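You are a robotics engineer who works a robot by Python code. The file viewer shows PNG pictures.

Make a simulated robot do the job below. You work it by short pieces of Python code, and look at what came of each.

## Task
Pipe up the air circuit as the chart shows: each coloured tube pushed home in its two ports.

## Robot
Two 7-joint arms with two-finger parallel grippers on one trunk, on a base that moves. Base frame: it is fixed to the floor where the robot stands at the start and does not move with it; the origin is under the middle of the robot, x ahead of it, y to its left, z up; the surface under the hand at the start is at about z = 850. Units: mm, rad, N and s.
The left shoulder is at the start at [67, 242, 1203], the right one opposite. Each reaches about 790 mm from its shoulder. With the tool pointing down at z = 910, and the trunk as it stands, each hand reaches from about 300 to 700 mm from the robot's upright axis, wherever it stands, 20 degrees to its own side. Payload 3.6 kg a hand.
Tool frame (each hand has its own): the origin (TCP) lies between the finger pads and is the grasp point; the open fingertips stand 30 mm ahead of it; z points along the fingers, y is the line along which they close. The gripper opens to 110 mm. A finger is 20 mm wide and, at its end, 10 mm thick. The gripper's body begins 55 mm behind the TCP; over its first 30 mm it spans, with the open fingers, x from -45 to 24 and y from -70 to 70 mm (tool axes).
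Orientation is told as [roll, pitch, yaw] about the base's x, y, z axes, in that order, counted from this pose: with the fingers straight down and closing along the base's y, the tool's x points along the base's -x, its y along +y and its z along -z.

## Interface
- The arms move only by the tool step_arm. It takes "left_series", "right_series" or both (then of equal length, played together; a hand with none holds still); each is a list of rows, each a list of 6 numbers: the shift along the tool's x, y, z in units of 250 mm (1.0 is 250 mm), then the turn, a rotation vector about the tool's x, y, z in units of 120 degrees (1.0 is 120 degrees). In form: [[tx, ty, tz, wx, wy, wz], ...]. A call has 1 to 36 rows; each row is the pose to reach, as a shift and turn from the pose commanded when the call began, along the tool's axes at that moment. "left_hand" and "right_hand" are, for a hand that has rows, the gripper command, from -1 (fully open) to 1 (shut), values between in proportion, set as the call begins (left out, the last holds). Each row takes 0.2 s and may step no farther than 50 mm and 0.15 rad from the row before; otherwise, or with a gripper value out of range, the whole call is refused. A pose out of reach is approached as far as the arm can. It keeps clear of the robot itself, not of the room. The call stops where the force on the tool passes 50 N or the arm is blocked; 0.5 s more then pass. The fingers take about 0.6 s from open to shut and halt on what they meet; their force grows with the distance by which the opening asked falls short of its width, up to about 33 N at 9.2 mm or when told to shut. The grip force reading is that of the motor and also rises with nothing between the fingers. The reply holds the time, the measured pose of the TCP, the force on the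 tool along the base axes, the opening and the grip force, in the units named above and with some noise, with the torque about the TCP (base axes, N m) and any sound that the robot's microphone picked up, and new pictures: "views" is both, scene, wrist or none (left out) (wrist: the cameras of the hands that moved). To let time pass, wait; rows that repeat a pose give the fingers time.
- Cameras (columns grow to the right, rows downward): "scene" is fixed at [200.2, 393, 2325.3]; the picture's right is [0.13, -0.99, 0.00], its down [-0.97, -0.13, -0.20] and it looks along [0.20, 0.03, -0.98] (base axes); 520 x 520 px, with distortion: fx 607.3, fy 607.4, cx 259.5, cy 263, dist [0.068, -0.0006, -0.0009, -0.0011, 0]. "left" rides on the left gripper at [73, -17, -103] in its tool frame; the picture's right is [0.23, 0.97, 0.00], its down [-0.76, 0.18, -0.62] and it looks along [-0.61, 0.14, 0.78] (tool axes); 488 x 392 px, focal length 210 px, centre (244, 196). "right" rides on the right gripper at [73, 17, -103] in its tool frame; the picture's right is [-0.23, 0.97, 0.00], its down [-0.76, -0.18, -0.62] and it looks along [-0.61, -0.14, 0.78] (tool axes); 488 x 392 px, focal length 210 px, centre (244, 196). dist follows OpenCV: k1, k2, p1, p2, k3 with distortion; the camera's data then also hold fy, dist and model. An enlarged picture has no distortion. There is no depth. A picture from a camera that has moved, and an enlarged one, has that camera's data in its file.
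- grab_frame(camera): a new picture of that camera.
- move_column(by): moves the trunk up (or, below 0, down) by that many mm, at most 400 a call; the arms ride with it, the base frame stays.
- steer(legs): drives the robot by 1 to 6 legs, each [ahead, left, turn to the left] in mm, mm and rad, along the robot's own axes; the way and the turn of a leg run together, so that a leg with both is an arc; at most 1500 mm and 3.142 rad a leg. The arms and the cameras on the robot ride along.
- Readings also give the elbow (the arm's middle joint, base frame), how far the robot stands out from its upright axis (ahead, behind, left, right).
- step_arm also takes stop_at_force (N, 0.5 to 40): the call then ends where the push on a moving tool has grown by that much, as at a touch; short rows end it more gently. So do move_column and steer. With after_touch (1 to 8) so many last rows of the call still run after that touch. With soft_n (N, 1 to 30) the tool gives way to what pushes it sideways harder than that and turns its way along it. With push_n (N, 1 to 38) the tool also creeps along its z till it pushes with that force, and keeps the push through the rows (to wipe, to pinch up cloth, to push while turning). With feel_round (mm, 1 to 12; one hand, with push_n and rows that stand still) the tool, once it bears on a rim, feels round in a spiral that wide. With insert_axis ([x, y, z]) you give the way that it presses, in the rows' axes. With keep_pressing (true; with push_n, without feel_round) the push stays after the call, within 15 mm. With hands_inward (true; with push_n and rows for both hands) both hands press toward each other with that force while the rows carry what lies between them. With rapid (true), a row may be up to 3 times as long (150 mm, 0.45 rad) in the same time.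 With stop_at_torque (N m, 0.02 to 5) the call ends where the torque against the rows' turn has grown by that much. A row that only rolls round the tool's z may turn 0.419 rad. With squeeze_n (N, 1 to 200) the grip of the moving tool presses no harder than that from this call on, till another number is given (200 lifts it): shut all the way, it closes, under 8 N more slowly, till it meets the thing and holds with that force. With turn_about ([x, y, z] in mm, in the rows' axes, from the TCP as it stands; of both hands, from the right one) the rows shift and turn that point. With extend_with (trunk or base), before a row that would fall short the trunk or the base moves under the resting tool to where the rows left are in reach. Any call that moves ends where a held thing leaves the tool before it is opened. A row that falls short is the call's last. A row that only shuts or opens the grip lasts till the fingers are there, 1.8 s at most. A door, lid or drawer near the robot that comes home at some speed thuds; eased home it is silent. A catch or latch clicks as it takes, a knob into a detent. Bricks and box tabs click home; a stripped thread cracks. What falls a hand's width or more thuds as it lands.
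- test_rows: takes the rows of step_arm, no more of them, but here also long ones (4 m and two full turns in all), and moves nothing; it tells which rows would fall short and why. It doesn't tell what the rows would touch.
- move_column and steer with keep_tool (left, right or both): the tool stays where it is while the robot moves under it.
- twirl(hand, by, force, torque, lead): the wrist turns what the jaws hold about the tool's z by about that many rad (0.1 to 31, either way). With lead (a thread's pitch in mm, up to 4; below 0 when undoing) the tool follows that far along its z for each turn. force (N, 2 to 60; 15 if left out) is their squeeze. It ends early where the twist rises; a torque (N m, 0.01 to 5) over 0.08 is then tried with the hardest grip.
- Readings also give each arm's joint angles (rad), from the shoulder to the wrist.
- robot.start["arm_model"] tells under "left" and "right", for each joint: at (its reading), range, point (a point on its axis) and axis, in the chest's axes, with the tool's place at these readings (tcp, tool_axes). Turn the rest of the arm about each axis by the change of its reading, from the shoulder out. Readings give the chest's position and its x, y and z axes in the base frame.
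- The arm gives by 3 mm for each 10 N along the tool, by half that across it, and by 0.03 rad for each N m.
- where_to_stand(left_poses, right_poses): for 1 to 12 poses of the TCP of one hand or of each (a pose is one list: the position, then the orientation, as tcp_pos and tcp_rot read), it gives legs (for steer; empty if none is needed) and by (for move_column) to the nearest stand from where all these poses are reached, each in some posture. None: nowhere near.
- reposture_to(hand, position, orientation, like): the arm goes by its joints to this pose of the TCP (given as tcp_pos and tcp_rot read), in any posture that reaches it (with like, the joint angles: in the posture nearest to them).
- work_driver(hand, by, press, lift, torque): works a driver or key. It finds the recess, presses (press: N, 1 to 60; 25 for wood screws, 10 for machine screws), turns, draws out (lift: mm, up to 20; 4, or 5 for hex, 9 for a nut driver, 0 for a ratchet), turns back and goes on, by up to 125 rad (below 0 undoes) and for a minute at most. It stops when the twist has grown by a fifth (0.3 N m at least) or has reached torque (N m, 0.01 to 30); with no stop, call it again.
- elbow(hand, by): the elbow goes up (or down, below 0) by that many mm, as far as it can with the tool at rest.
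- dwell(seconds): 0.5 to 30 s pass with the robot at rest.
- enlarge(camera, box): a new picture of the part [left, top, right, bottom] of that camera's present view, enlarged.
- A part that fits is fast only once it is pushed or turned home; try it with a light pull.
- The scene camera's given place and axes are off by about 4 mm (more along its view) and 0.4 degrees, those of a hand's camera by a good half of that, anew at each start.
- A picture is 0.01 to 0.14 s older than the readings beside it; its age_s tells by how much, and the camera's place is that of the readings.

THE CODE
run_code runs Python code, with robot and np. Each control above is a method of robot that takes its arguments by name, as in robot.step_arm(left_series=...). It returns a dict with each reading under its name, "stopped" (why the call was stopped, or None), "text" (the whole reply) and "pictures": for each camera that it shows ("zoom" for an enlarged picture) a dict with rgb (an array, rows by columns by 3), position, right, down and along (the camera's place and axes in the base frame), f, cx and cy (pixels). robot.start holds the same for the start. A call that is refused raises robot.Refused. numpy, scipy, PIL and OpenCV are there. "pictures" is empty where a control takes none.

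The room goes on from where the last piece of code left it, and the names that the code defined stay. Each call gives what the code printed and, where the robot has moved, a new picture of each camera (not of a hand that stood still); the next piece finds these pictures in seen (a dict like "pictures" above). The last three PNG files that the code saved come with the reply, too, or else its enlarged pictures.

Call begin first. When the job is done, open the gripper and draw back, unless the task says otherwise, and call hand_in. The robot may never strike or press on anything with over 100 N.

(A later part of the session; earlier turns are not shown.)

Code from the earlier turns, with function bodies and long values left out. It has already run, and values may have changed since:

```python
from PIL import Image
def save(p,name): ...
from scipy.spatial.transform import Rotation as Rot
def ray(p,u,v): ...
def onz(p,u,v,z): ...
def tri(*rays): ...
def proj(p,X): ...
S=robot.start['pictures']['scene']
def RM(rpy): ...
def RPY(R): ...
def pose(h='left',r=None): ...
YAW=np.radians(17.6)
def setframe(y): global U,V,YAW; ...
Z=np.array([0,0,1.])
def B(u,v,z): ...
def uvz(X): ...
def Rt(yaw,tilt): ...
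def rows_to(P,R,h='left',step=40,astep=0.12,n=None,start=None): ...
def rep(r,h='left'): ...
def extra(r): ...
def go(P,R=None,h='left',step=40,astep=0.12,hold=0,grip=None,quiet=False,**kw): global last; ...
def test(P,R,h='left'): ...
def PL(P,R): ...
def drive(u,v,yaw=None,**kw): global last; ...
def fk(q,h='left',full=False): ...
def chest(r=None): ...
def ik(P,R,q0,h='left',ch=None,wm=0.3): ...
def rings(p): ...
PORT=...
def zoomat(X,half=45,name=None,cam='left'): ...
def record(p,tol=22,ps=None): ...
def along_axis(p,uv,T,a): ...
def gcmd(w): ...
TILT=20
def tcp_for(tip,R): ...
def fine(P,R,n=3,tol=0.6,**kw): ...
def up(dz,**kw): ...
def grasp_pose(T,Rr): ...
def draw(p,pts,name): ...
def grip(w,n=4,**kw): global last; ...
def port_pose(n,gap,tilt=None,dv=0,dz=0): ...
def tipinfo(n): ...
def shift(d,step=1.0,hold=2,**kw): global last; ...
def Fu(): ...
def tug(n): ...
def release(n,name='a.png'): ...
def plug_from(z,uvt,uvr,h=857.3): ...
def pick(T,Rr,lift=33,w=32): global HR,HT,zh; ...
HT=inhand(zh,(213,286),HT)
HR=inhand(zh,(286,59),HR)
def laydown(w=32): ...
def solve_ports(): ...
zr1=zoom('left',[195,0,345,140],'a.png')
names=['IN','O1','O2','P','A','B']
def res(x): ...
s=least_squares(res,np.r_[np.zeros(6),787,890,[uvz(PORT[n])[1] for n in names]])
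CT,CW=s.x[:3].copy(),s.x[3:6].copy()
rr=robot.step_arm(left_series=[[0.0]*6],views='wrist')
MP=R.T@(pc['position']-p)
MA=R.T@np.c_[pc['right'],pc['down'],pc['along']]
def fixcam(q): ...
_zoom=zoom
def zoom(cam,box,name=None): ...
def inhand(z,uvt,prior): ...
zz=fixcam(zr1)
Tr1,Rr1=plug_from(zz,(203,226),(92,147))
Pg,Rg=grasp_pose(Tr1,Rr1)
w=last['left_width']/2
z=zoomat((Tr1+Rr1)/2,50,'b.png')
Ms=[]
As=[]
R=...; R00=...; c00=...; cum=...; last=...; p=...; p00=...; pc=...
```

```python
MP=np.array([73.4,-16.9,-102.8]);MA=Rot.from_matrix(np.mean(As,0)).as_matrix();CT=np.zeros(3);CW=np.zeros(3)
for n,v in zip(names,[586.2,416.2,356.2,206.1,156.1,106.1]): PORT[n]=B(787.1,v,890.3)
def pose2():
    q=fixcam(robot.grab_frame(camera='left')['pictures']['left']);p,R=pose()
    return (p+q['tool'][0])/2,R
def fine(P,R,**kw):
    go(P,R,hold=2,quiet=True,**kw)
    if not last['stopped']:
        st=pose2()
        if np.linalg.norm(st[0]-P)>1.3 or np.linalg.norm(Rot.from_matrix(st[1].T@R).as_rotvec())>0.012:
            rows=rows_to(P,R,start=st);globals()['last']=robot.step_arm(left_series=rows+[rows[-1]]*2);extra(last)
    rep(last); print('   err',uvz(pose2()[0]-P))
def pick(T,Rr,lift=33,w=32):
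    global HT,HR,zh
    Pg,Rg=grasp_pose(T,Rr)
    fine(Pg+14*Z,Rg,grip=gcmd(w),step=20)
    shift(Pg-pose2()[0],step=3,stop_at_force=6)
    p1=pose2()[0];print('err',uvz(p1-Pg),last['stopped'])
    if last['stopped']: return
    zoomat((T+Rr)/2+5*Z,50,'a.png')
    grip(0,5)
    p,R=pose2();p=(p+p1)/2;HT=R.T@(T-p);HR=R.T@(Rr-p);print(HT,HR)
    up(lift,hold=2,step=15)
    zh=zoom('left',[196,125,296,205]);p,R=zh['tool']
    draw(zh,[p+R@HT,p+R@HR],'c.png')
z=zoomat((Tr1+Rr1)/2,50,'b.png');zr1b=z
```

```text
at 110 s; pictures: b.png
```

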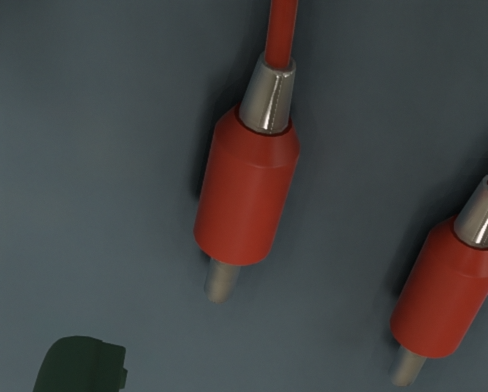

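```python
Tr1,Rr1=plug_from(z,(216,298),(279,64))
pick(Tr1,Rr1,lift=22)
```

```text
plug [582.49 491.71 857.3 ] [565.14 444.34 857.3 ] 50.441496622300626 yaw 87.4917760624286
left uvz [569.92 456.54 897.  ] rot [  0.23 -19.71  87.49] F [0.0, 0.4, -0.4] [-0.29, 0.09, -0.23] w 31.9 0.1 stop None
   err [ 0.65  0.09 -0.28]
err [-0.32 -0.5   0.51] None
left uvz [569.61 456.54 882.6 ] rot [  0.34 -19.6   87.38] F [-0.5, 0.0, 0.2] [0.02, -0.03, -0.05] w 13.6 32.6 stop None
[-27.14  -0.24  37.04] [20.38 -0.24 20.12]
left uvz [570.39 456.71 904.5 ] rot [  0.34 -19.6   87.38] F [-0.5, -0.6, -0.6] [0.15, 0.0, 0.01] w 13.6 32.8 stop None
at 116 s; pictures: scene, left, a.png, c.png
```

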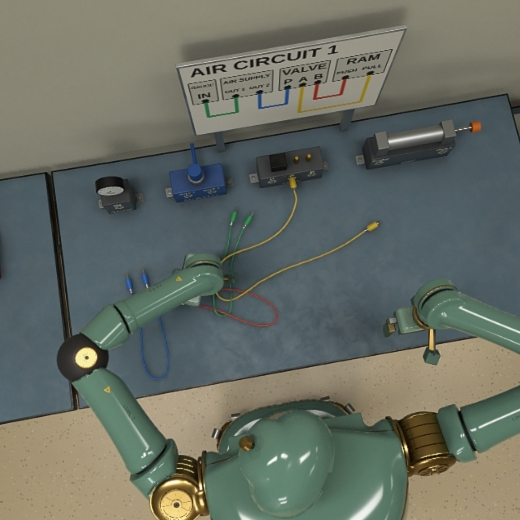

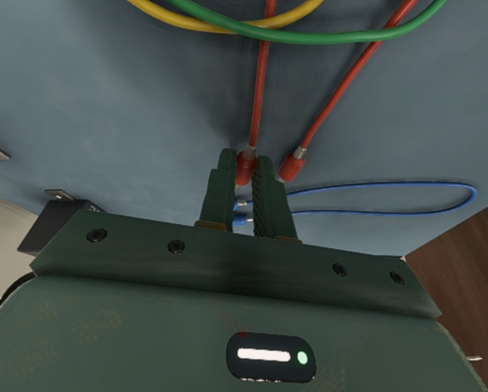

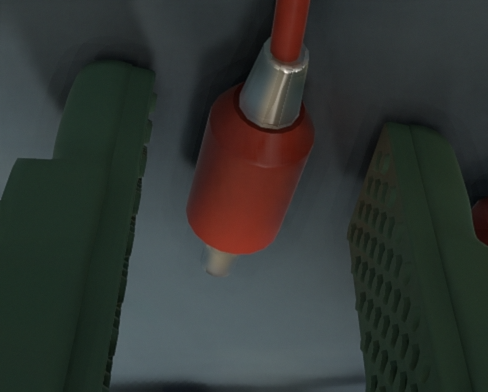

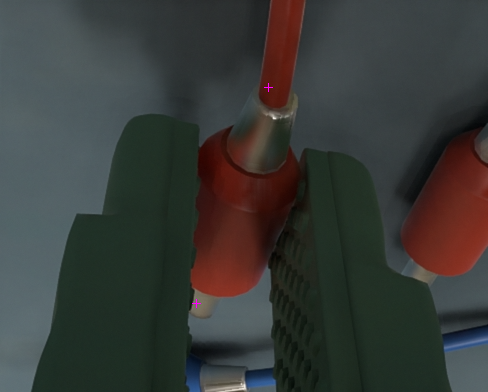

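```python
HT=inhand(zh,(200,309),HT);HR=inhand(zh,(276,97),HR);print(HT,HR,np.linalg.norm(HT-HR),np.degrees(np.arctan2((HT-HR)[2],-(HT-HR)[0])))
P=B(650,610,915);test(P,pose()[1])
go(P,step=10,stop_at_force=8)
zoom('scene',[80,170,320,410],'a.png');
```

```text
[-27.83   0.69  36.42] [19.53  1.05 19.56] 50.26977059196701 19.60268024230224
every row is in reach
left uvz [648.48 608.61 915.7 ] rot [  0.34 -19.6   87.38] F [0.2, -0.4, -0.1]  w 13.6 33.1 stop None
at 124 s; pictures: scene, left, a.png
```

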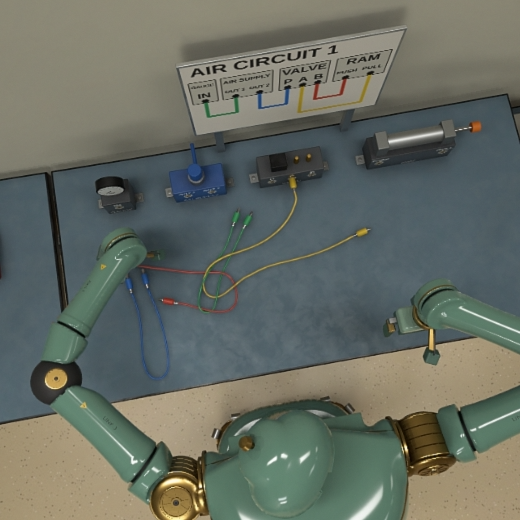

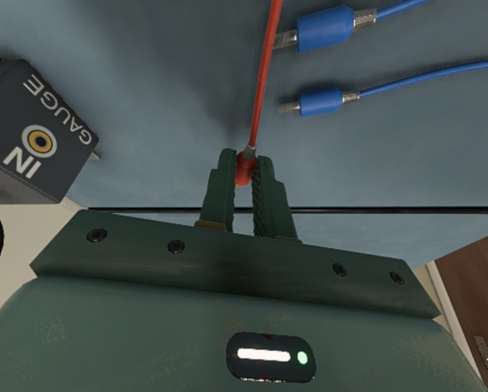

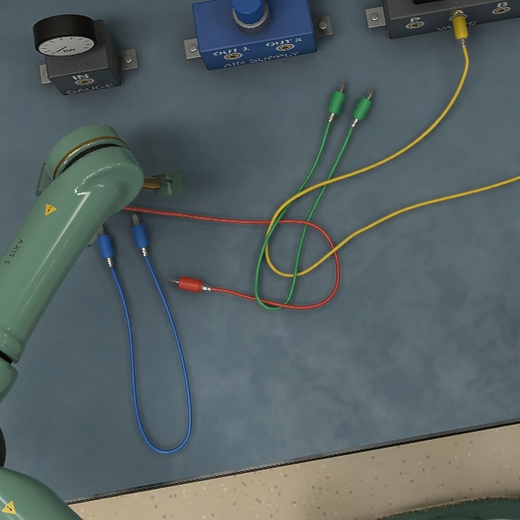

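```python
print(uvz(onz(S,0,255,880)),uvz(np.array(last['left_elbow'])))
P=B(665,720,915);test(P,pose()[1])
go(P,step=10,stop_at_force=8)
zoom('scene',[140,220,270,350],'a.png');print(uvz(np.array(last['left_elbow'])))
```

```text
[730.37 872.14 880.  ] [ 382.91  700.09 1147.4 ]
every row is in reach
left uvz [665.69 721.07 914.8 ] rot [  0.23 -19.6   87.49] F [0.1, -1.0, -0.4]  w 13.6 32.9 stop None
[ 363.39  724.22 1124.1 ]
at 129 s; pictures: scene, left, a.png
```

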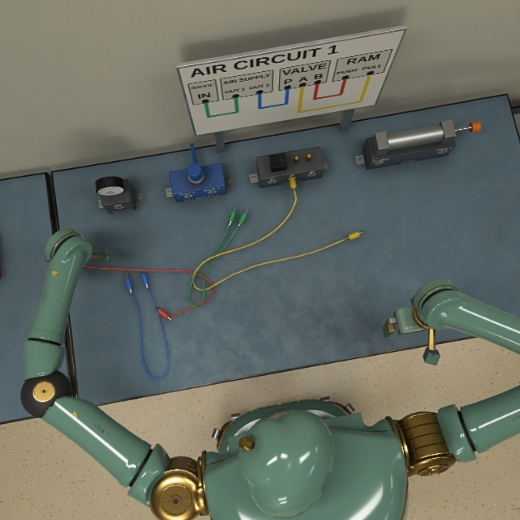

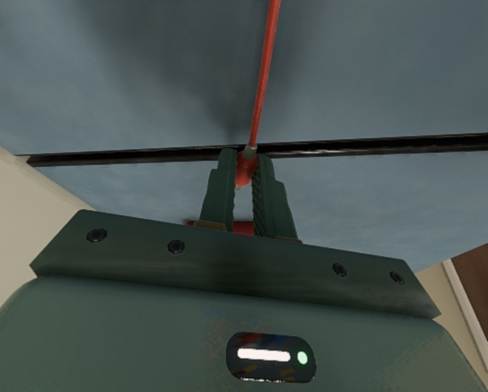

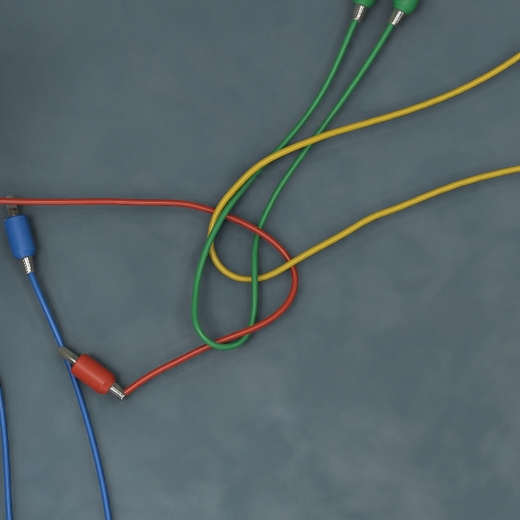

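```python
go(B(662,675,912),step=10,stop_at_force=6)
R1lie=laydown()
go(B(560,470,1000),Rt(YAW,-10),grip=-1,hold=2)
zk=zoomat(B(545,440,855),85,'a.png')
```

```text
left uvz [662.72 675.01 911.1 ] rot [  0.34 -19.6   87.38] F [0.1, -0.1, 0.6]  w 13.6 32.8 stop None
left uvz [663.19 675.49 881.9 ] rot [  0.34 -19.6   87.38] F [-0.1, 0.3, 0.1] [-0.44, 0.07, 0.03] w 13.6 33.3 stop None
left uvz [662.12 675.1  882.  ] rot [  0.34 -19.6   87.38] F [0.3, 0.9, -0.3] [0.3, -0.01, 0.4] w 31.7 0.0 stop None
left uvz [662.75 675.42 981.6 ] rot [  0.34 -19.6   87.38] F [-0.3, 0.2, -0.5]  w 31.7 0.1 stop None
left uvz [ 557.99  470.51 1000.2 ] rot [ 0.11  9.74 17.3 ] F [-0.4, -0.5, -0.2] [-0.04, -0.42, -0.18] w 109.8 0.0 stop None
at 141 s; pictures: scene, left, a.png
```

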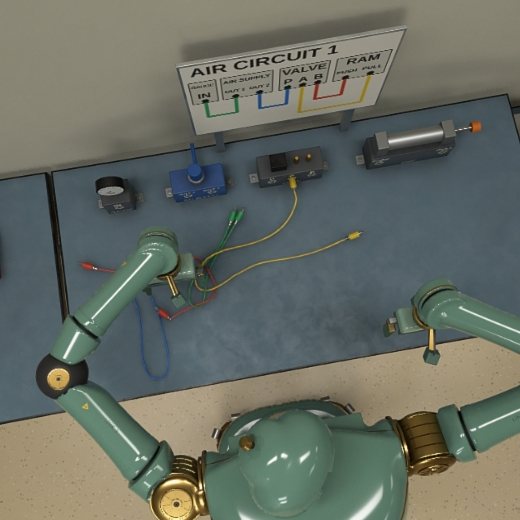

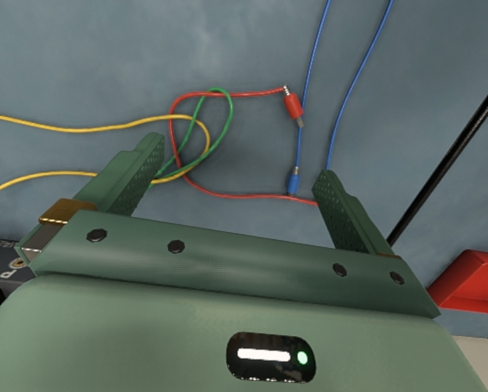

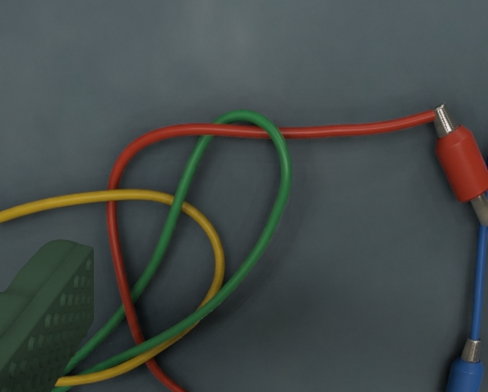

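```python
zq=zoomat(B(520,515,857),40,'a.png')
go(B(560,520,985),Rt(YAW+0.9,5),hold=2)
zk2=zoomat(B(545,440,855),85,'b.png')
zq2=zoomat(B(520,515,857),50,'c.png')
```

```text
left uvz [560.2  518.17 985.8 ] rot [ 0.11 -5.04 69.27] F [-1.1, -0.4, 0.7] [0.53, 0.36, 0.08] w 109.8 0.0 stop None
at 143 s; pictures: scene, left, a.png, b.png, c.png
```

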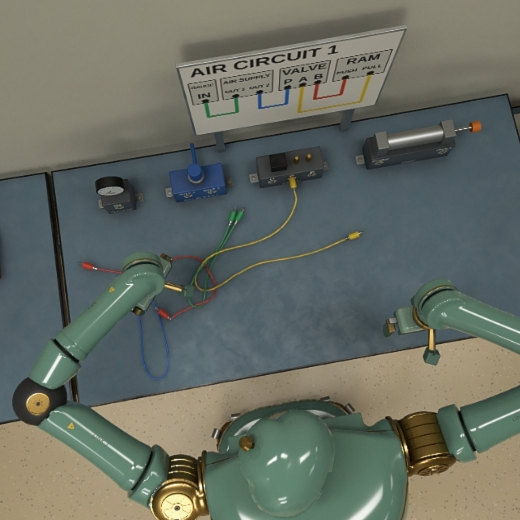

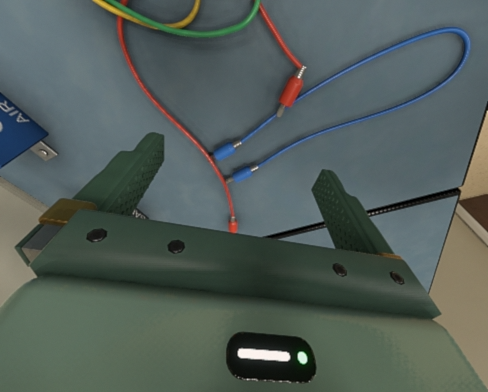

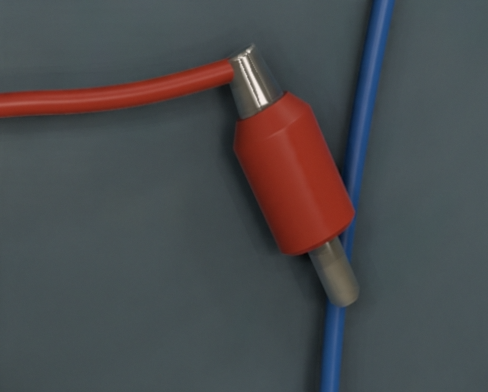

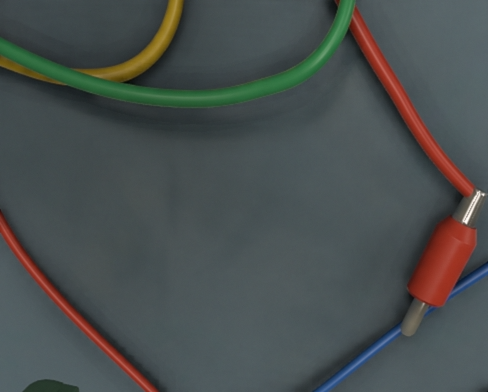

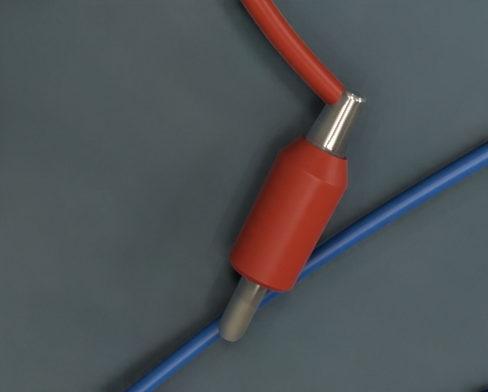

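```python
def curve3d(pa,A,pb,Bp):
    Bp=np.array(Bp,float);dense=np.vstack([np.linspace(Bp[i],Bp[i+1],40) for i in range(len(Bp)-1)])
    out=[]
    for a in A:
        ra=ray(pa,*a);best=min((tri(ra,ray(pb,*b)) for b in dense),key=lambda t:t[1][0])
        print(a,uvz(best[0]),best[1]);out.append(best[0])
    return out
C=curve3d(zk,[(280,140),(287,175),(277,220),(262,250),(240,278),(215,303)],zk2,[(348,0),(340,30),(320,62),(282,84),(240,95),(200,99),(160,98),(120,92),(70,78),(0,48)])
for n,uv in [('Gr',(185,185)),('Gr2',(160,260)),('Yapex',(219,260)),('Rlow',(280,132)),('Rlow2',(340,130))]: print(n,uvz(onz(zk,*uv,855)))
```

```text
(280, 140) [520.4  450.53 873.1 ] [0.01 0.01]
(287, 175) [531.8  455.22 869.66] [0.04 0.04]
(277, 220) [560.29 455.08 807.62] [0.03 0.03]
(262, 250) [610.82 449.36 662.05] [0.03 0.03]
(240, 278) [690.74 430.03 470.21] [0.02 0.02]
(215, 303) [ 465.73  460.38 1222.61] [0.24 0.24]
Gr [545.88 416.42 855.  ]
Gr2 [577.79 409.47 855.  ]
Yapex [572.63 433.68 855.  ]
Rlow [518.95 449.84 855.  ]
Rlow2 [513.27 472.33 855.  ]
at 143 s; pictures: none, as the robot has not moved
```

```python
go(B(570,400,965),Rt(YAW,0),hold=2)
zk3=zoomat(B(550,440,860),95,'b.png')
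```

```text
left uvz [570.12 399.94 963.5 ] rot [-0.17  0.   17.53] F [0.0, -0.2, -0.7] [0.33, -0.1, -0.06] w 109.8 0.1 stop None
at 146 s; pictures: scene, left, b.png
```

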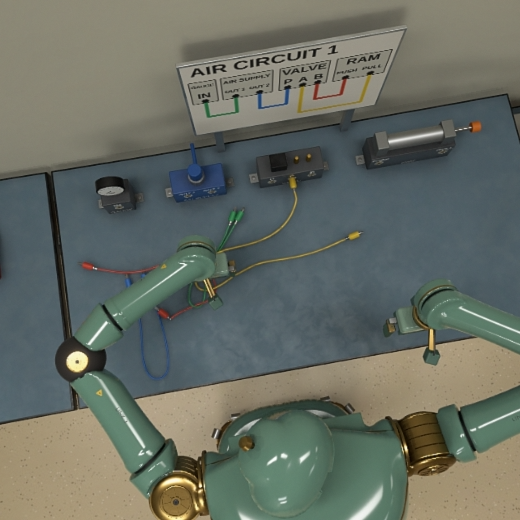

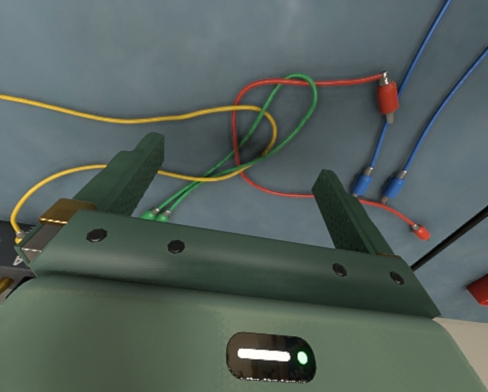

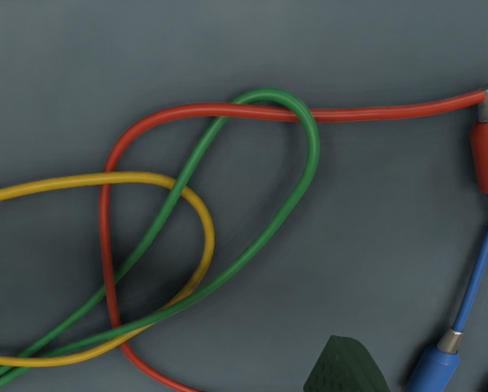

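```python
C=curve3d(zk,[(280,140),(287,175),(277,220),(262,250),(240,278),(215,303)],zk3,[(295,103),(308,122),(313,150),(306,182),(290,207),(270,232),(245,258),(220,281),(190,302),(150,321)])
```

```text
(280, 140) [520.87 450.46 866.76] [0.02 0.02]
(287, 175) [531.77 455.24 870.41] [0.04 0.04]
(277, 220) [548.72 454.56 869.32] [0. 0.]
(262, 250) [561.99 450.8  866.68] [0.07 0.07]
(240, 278) [574.72 443.96 867.8 ] [0.04 0.04]
(215, 303) [586.96 435.49 868.67] [0.02 0.02]
at 146 s; pictures: none, as the robot has not moved
```

```python
Pr,Rr_=B(470,130,1080),Rt(YAW+1.3,40)
test(Pr,Rr_,'right')
Gp=B(548.5,454.3,869);Rg=Rt(YAW-np.radians(8.4),0)
Pg=Gp+21*Z
fine(Pg+35*Z,Rg,grip=gcmd(24))
z=zoomat(Gp,60);draw(z,[Gp]+[Pg+Rg@np.array([x,y,30]) for x in(-10,10) for y in(-22,-12,12,22)],'a.png')
```

```text
every row is in reach
left uvz [548.61 453.86 925.3 ] rot [-0.23  0.    9.28] F [0.0, -0.7, -0.4] [0.13, -0.54, -0.29] w 23.8 0.0 stop None
   err [-0.38 -0.45  0.02]
at 147 s; pictures: scene, left, a.png
```

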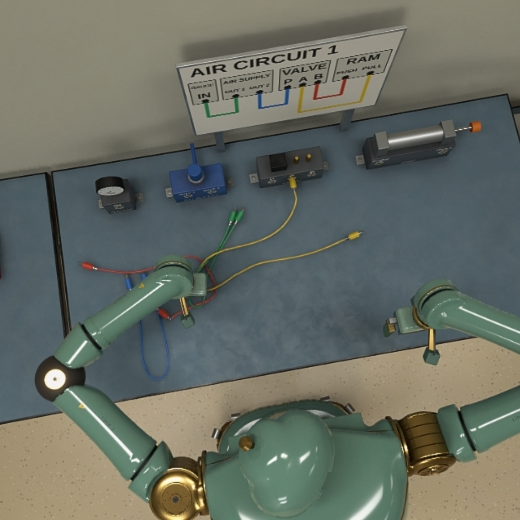

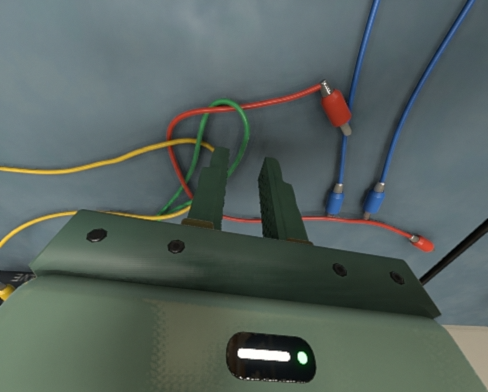

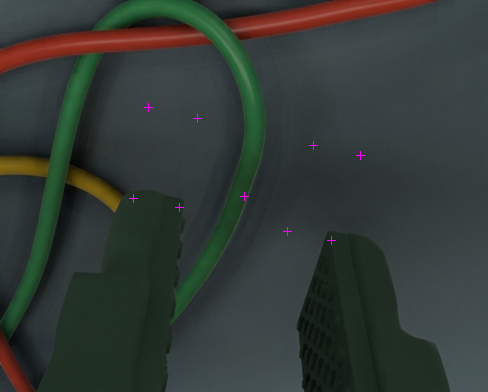

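```python
go(Pr,Rr_,'right')
Pg=Pg-3*U
shift(Pg-pose2()[0],step=4,stop_at_force=4);rep(last)
grip(0,6,squeeze_n=14)
zoomat(Gp,60,'a.png')
up(70,step=6,stop_at_force=4,hold=2)
def side(name='b.png',X=None,half=75):
    X=B(560,440,930) if X is None else X
    p=robot.grab_frame(camera='right')['pictures']['right'];u,v=proj(p,X)
    hh=half*392/488;u=np.clip(u,half,488-half);v=np.clip(v,hh,392-hh)
    q=_zoom('right',[u-half,v-hh,u+half,v+hh]);Image.fromarray(q['rgb'][::-1,::-1]).save(name);return q
side();
```

```text
right uvz [ 472.25  129.78 1079.8 ] rot [ -0.11 -39.88  92.42] F [0.1, -0.6, 0.0]  w 110.2 0.0 stop None
left uvz [545.63 454.39 890.7 ] rot [-0.23  0.    9.28] F [0.5, -0.1, -1.3] [0.14, 0.58, 0.11] w 23.8 0.0 stop None
left uvz [545.48 454.23 892.5 ] rot [-0.23  0.11  9.57] F [-0.5, -0.3, 0.0] [0.05, -0.09, 0.18] w 3.4 15.5 stop None
left uvz [544.72 454.15 961.6 ] rot [-0.23  0.11  9.45] F [0.8, -0.6, -0.4] [-0.19, -0.63, -0.29] w 3.4 15.2 stop None
at 159 s; pictures: scene, right, left, a.png, b.png
```

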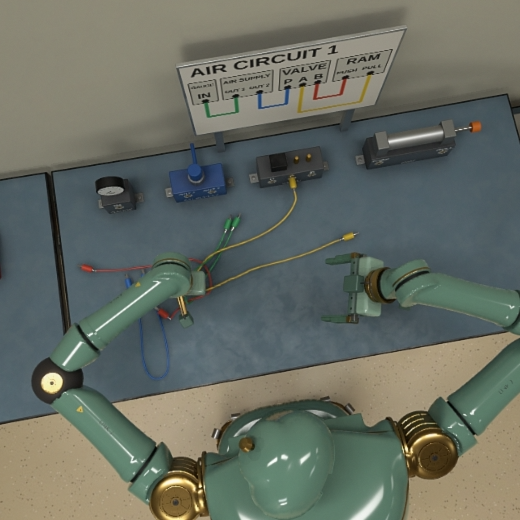

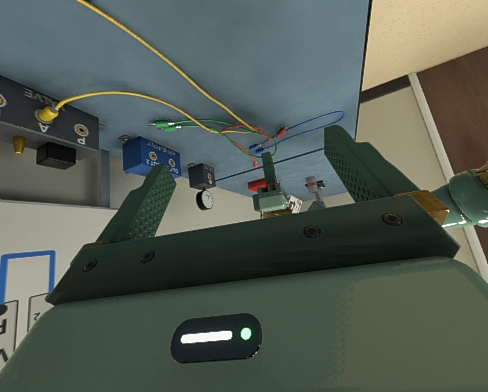

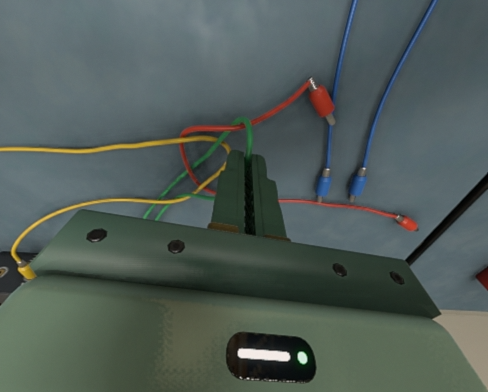

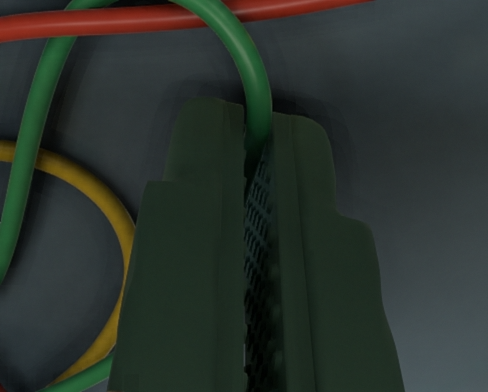

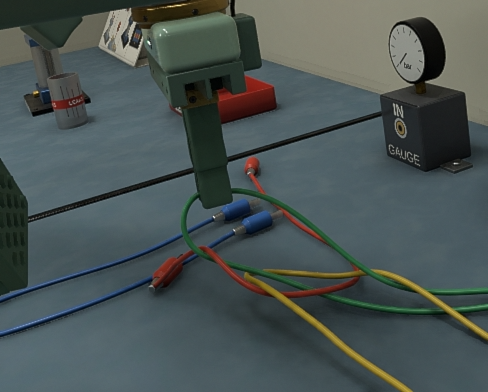

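```python
go(B(575,425,1050),step=6,stop_at_force=3,hold=2)
side();
```

```text
left uvz [ 576.13  425.51 1049.7 ] rot [-0.23  0.11  9.45] F [-0.5, -0.4, -0.6] [0.18, -0.05, -0.23] w 3.4 14.8 stop None
at 163 s; pictures: scene, left, b.png
```

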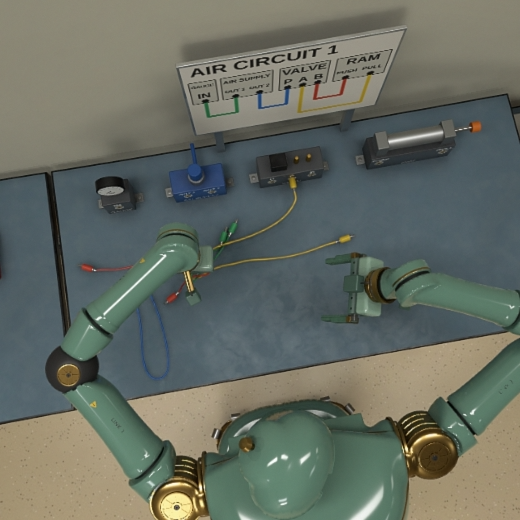

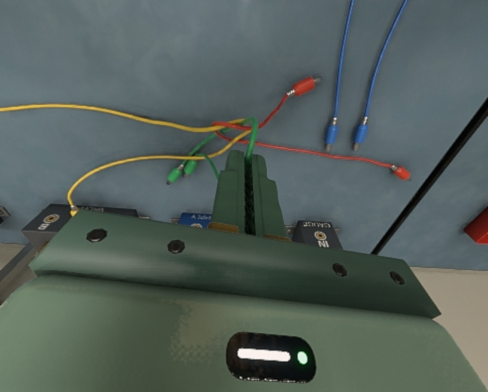

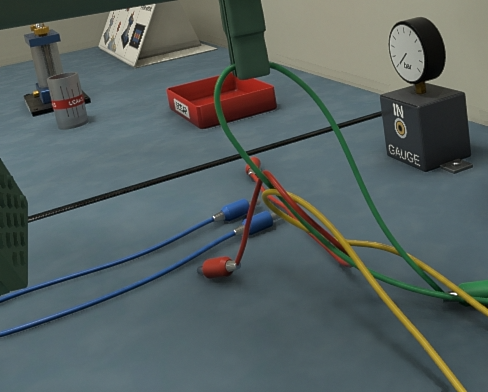

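```python
P,R=B(620,400,1115),Rt(YAW-np.radians(8.4),25);test(P,R)
go(P,R,step=6,stop_at_force=3,hold=2)
side(X=B(590,420,970));
```

```text
every row is in reach
left uvz [ 618.78  400.23 1114.8 ] rot [ -0.23 -24.98   9.28] F [0.9, 0.1, -0.6] [-0.14, 0.09, -0.09] w 3.4 14.9 stop None
at 168 s; pictures: scene, left, b.png
```

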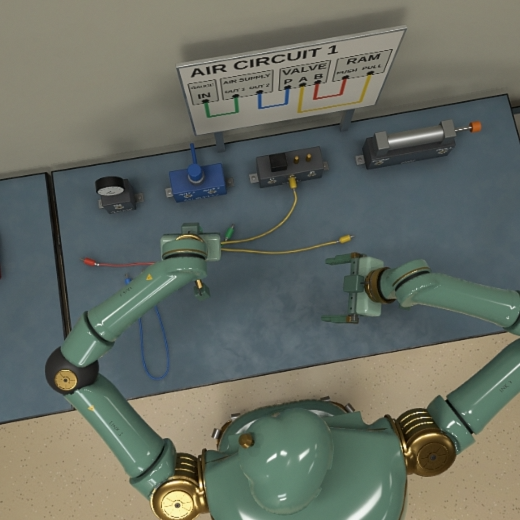

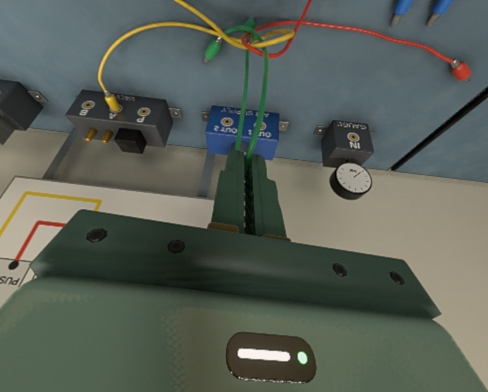

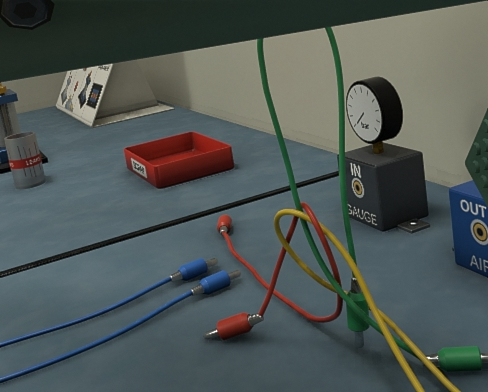

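```python
go(B(620,400,1180),step=5,stop_at_force=3,hold=3)
side(X=B(590,420,970));
```

```text
left uvz [ 619.49  399.48 1180.3 ] rot [ -0.11 -24.98   9.28] F [0.5, 0.8, 0.2] [0.06, 0.21, -0.26] w 3.4 14.9 stop None
at 172 s; pictures: scene, left, b.png
```

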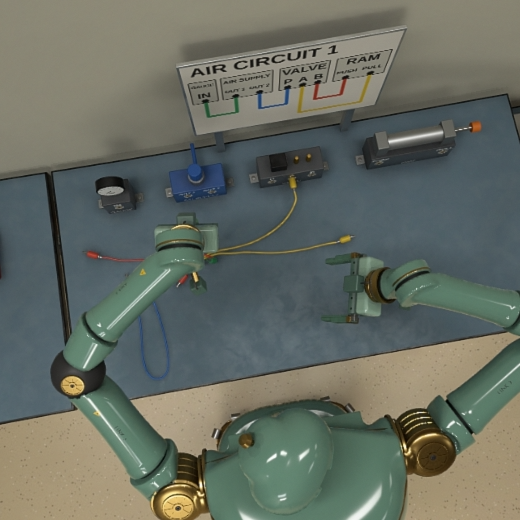

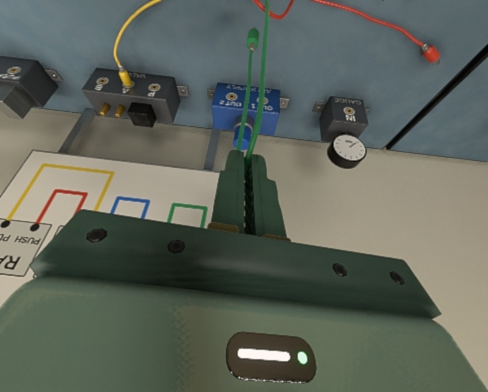

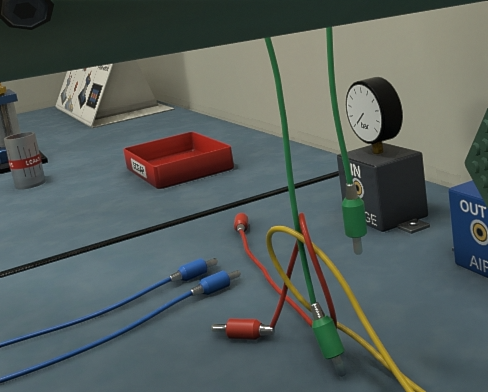

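```python
P=B(620,400,1255);test(P,pose()[1])
go(P,step=4,stop_at_force=3,hold=3)
side(X=B(590,420,970));
```

```text
every row is in reach
left uvz [ 620.25  399.24 1253.9 ] rot [ -0.11 -24.98   9.28] F [-0.1, -0.2, -0.5] [0.12, 0.14, -0.31] w 3.4 14.9 stop None
at 180 s; pictures: scene, left, b.png
```

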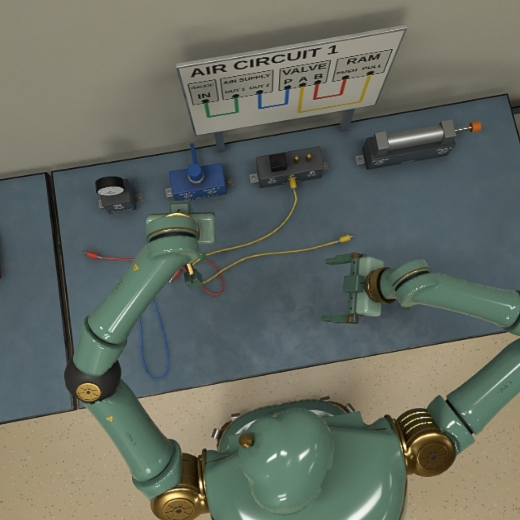

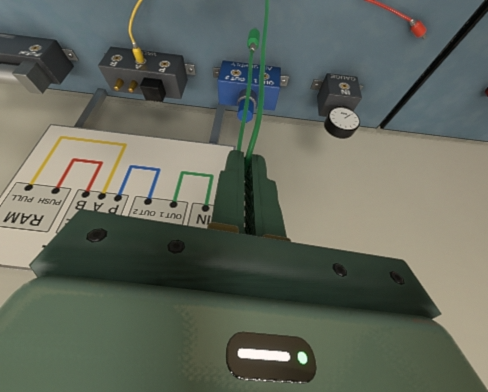

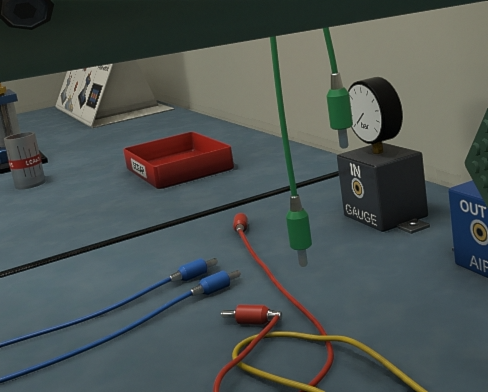

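```python
Pr,Rr_=B(430,-130,1090),Rt(YAW+1.0,35)
test(Pr,Rr_,'right');go(Pr,Rr_,'right')
P,R=B(455,330,1255),Rt(YAW,10);test(P,R)
go(P,R,step=10,hold=3)
last=robot.dwell(seconds=2)
side(X=B(450,330,950),half=70);
zoom('scene',[80,170,320,410],'a.png');
```

```text
every row is in reach
right uvz [ 426.4  -129.18 1090.9 ] rot [ -0.34 -34.95  75.  ] F [-0.3, 0.6, -0.5]  w 110.2 0.1 stop None
left hand would fall short: row 3, 4, 5 (row 3: joint 5 at its end (1 is at the shoulder); short by 17.0 mm and 0.035 rad; another posture of the arm reaches the last pose; with extend_with the robot looks for a place from which the rows are in reach)
left uvz [ 535.77  365.09 1255.  ] rot [ -0.46 -17.59  13.75] F [-0.2, -0.6, -0.3]  w 3.4 15.4 stop None
  >> ['left hand out of reach, approached as far as the arm can: row 10 (row 10: joint 5 at its end (1 is at the shoulder); short by 8.0 mm and 0.017 rad)']
at 187 s; pictures: scene, right, left, b.png, a.png
```

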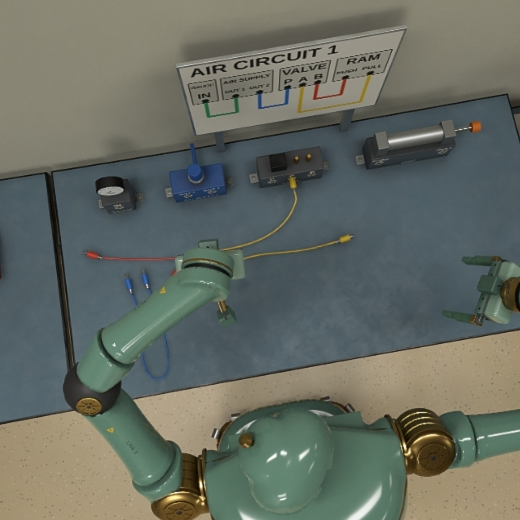

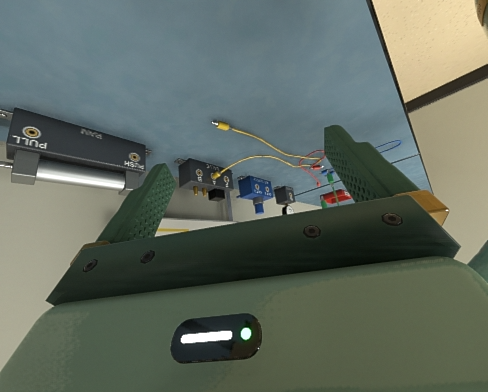

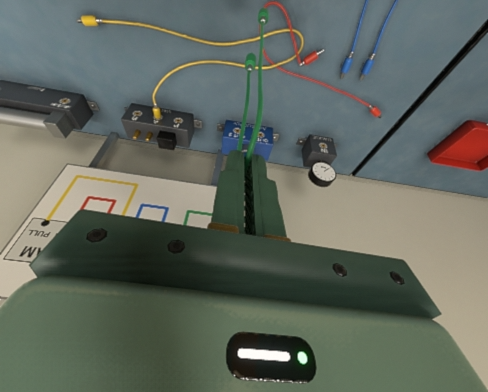

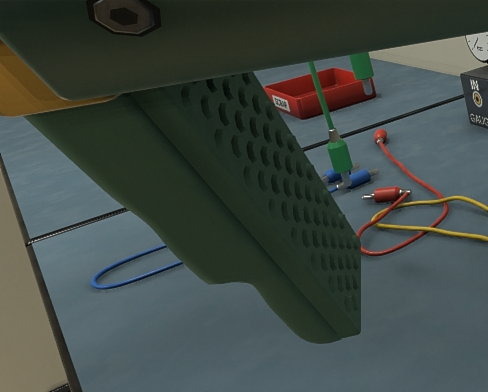

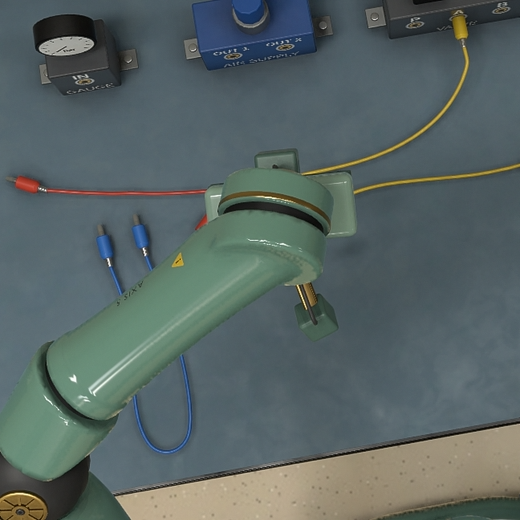

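```python
last=robot.move_column(by=110,keep_tool='left');rep(last);extra(last)
def ok(P,R,h='left'):
    t=robot.test_rows(**{h+'_series':rows_to(P,R,h)})['text']
    if 'every row is in reach' not in t: print(t);return False
    return True
P,R=B(460,310,1245),Rt(YAW,15)
if ok(P,R): go(P,R,step=10,hold=3)
print(last['left_joint angles'])
print(ok(B(460,60,900),Rt(YAW,0)))
side(X=B(450,310,950),half=70);
```

```text
left uvz [ 535.9   365.15 1255.1 ] rot [ -0.46 -17.59  13.81] F [0.3, -0.1, -1.0]  w 3.4 14.6 stop None
left uvz [ 459.88  309.74 1243.3 ] rot [  0.23 -15.07  17.3 ] F [-0.3, -0.7, -0.9] [0.04, -0.01, -0.44] w 3.4 14.8 stop None
[2.372, 0.344, -1.581, 1.731, 2.625, -2.004, 2.054]
left hand would fall short: row 11 (row 11: joint 2 at its end (1 is at the shoulder); short by 34.0 mm and 0.017 rad; no clear posture reaches the last pose from here; it does with the base 0.0 mm ahead and -100.0 to the left; it does with the tool turned by [-0.244, -0.087, 0.0] rad about the base axes; with extend_with the robot looks for a place from which the rows are in reach)
False
at 193 s; pictures: scene, right, left, b.png
```

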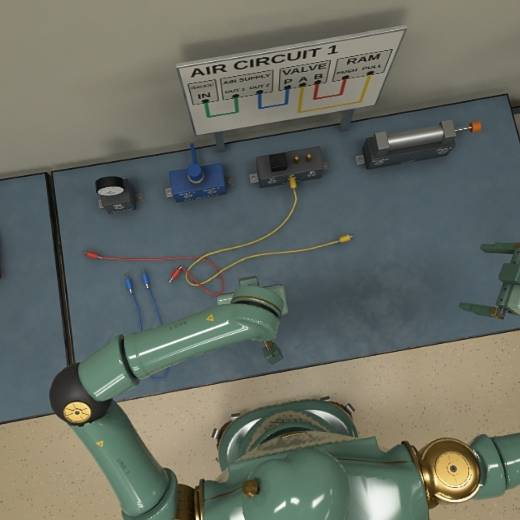

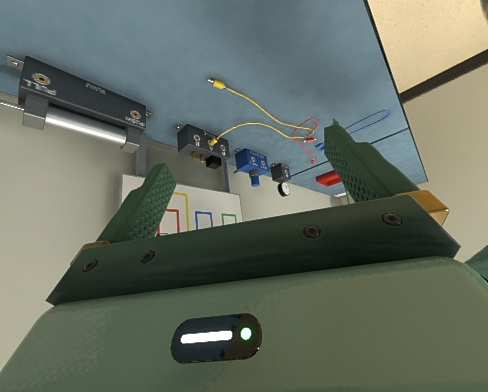

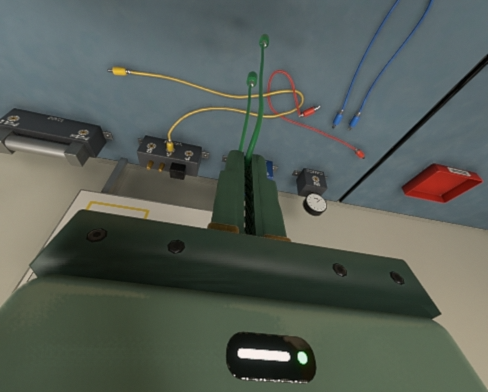

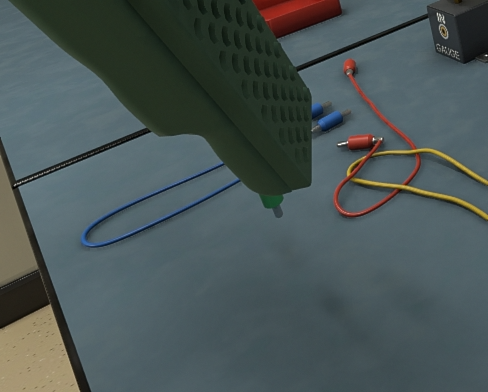

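```python
drive(35,40,keep_tool='left');rep(last)
P,R=B(465,190,1110),Rt(YAW,5)
if ok(P,R): go(P,R,step=8,hold=2)
side(X=B(450,260,900),half=70);
```

```text
robot [34.12 37.44  0.  ] 17.99087476710785 [459.0, 312.0, 553.0, 613.0] None
left uvz [ 459.11  310.93 1243.3 ] rot [  0.34 -15.07  17.48] F [0.3, 0.8, -0.1]  w 3.4 14.8 stop None
left uvz [ 464.59  190.96 1110.5 ] rot [-0.17 -5.21 17.59] F [-0.6, -0.9, -0.5] [0.32, 0.15, -0.46] w 3.4 15.3 stop None
at 205 s; pictures: scene, right, left, b.png
```

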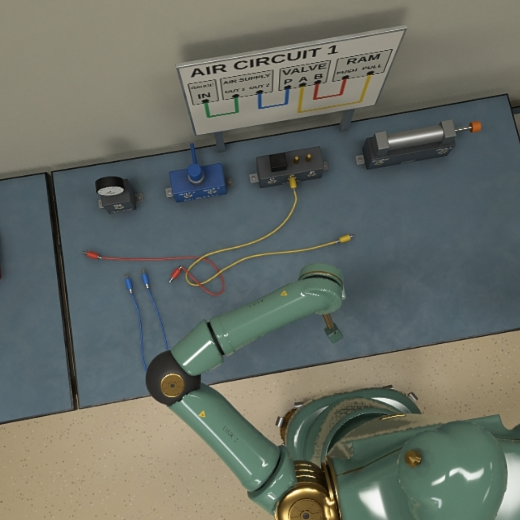

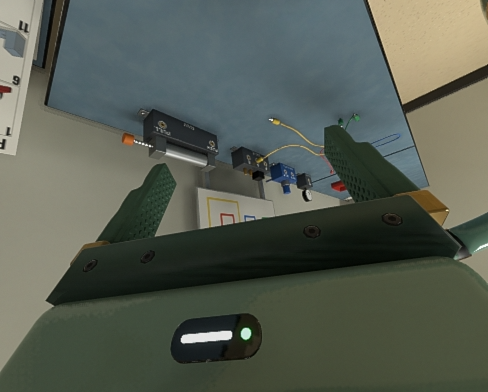

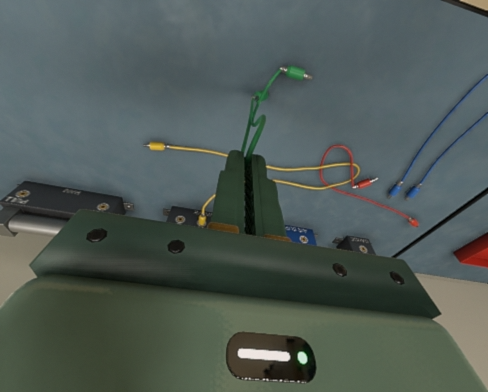

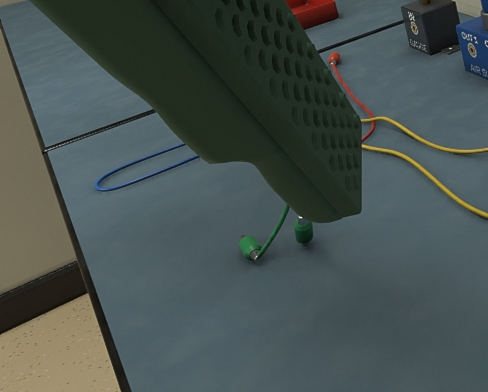

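```python
for P,R in [(B(475,70,1020),Rt(YAW,0)),(B(480,-10,900),Rt(YAW,0))]:
    if ok(P,R): go(P,R,step=8,hold=2,stop_at_force=5)
```

```text
left uvz [ 474.33   69.22 1021.2 ] rot [ 0.29  0.4  17.59] F [-0.2, -0.1, 0.4] [0.58, -0.17, 0.02] w 3.4 15.0 stop None
left uvz [481.39  -9.08 899.4 ] rot [ 0.17 -0.11 17.65] F [-0.2, -0.2, -0.4] [0.25, 0.19, -0.12] w 3.4 14.7 stop None
at 221 s; pictures: scene, left
```

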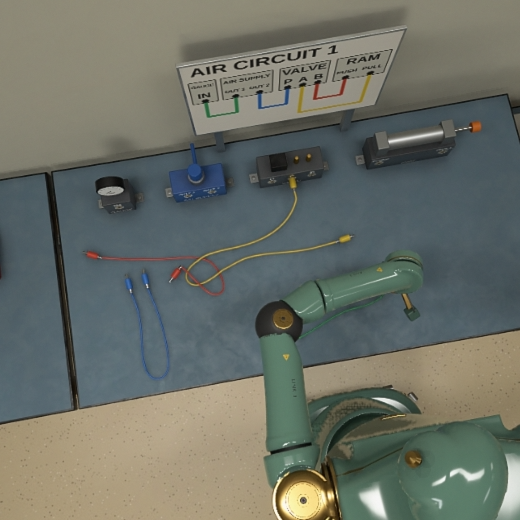

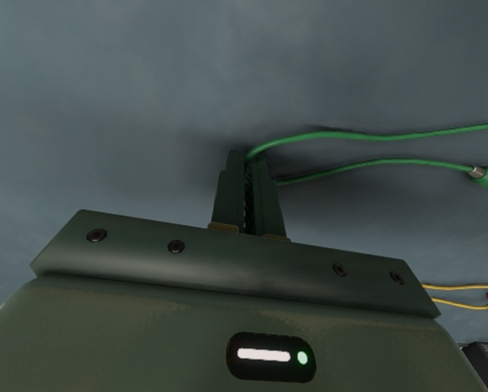

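```python
shift(-12*Z,step=3,stop_at_force=4)
grip(16,4,squeeze_n=200)
up(40,step=6,quiet=True);up(70)
P,R=B(560,380,1010),Rt(YAW,0)
if ok(P,R): go(P,R,hold=2,grip=-1)
zoom('scene',[150,220,280,350],'a.png');
zoomat(B(600,430,855),100,'b.png');
```

```text
left uvz [481.36  -9.49 887.3 ] rot [-0.29  0.06 17.59] F [0.7, -0.6, 0.7] [-0.19, 0.03, -0.13] w 16.2 0.0 stop None
left uvz [482.35 -10.33 998.7 ] rot [-0.4   0.   17.65] F [0.7, 0.2, 0.9]  w 16.2 0.1 stop None
left uvz [ 559.64  380.81 1011.1 ] rot [ 0.11 -0.11 17.59] F [-1.0, -0.1, 0.0] [0.07, 0.81, 0.08] w 109.7 0.1 stop None
at 229 s; pictures: scene, left, a.png, b.png
```

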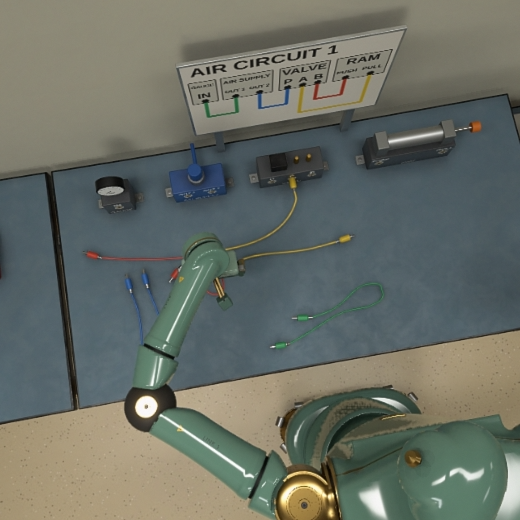

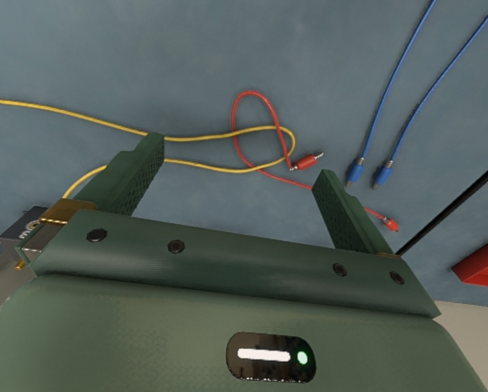

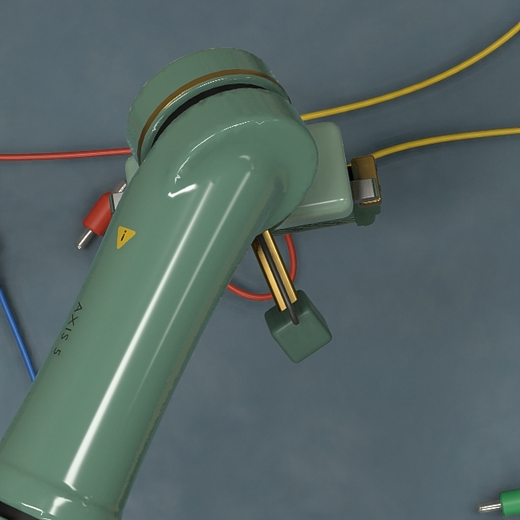

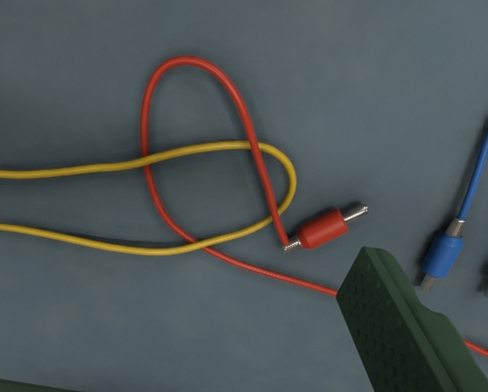

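```python
zs=_zoom('scene',[315,210,375,270]);save(zs,'a.png')
go(B(560,300,1030),Rt(YAW,TILT))
last=robot.move_column(by=-110,keep_tool='left');rep(last);extra(last)
drive(35,-120)
print(uvz(np.array(last['right_tcp_pos'])),uvz(np.array(last['right_elbow'])))
```

```text
left uvz [ 558.9   299.11 1029.4 ] rot [  0.11 -20.17  17.82] F [-0.2, -0.7, -0.5]  w 109.7 0.0 stop None
left uvz [ 558.68  299.39 1029.7 ] rot [ -0.11 -19.94  17.88] F [0.1, 0.2, 0.4]  w 109.7 0.1 stop None
robot [  38.04 -121.17    0.  ] 17.76169164905552 [548.0, 312.0, 553.0, 610.0] None
[ 428.57 -512.58 1090.7 ] [ 101.58 -663.68 1156.7 ]
at 234 s; pictures: scene, right, left, a.png
```

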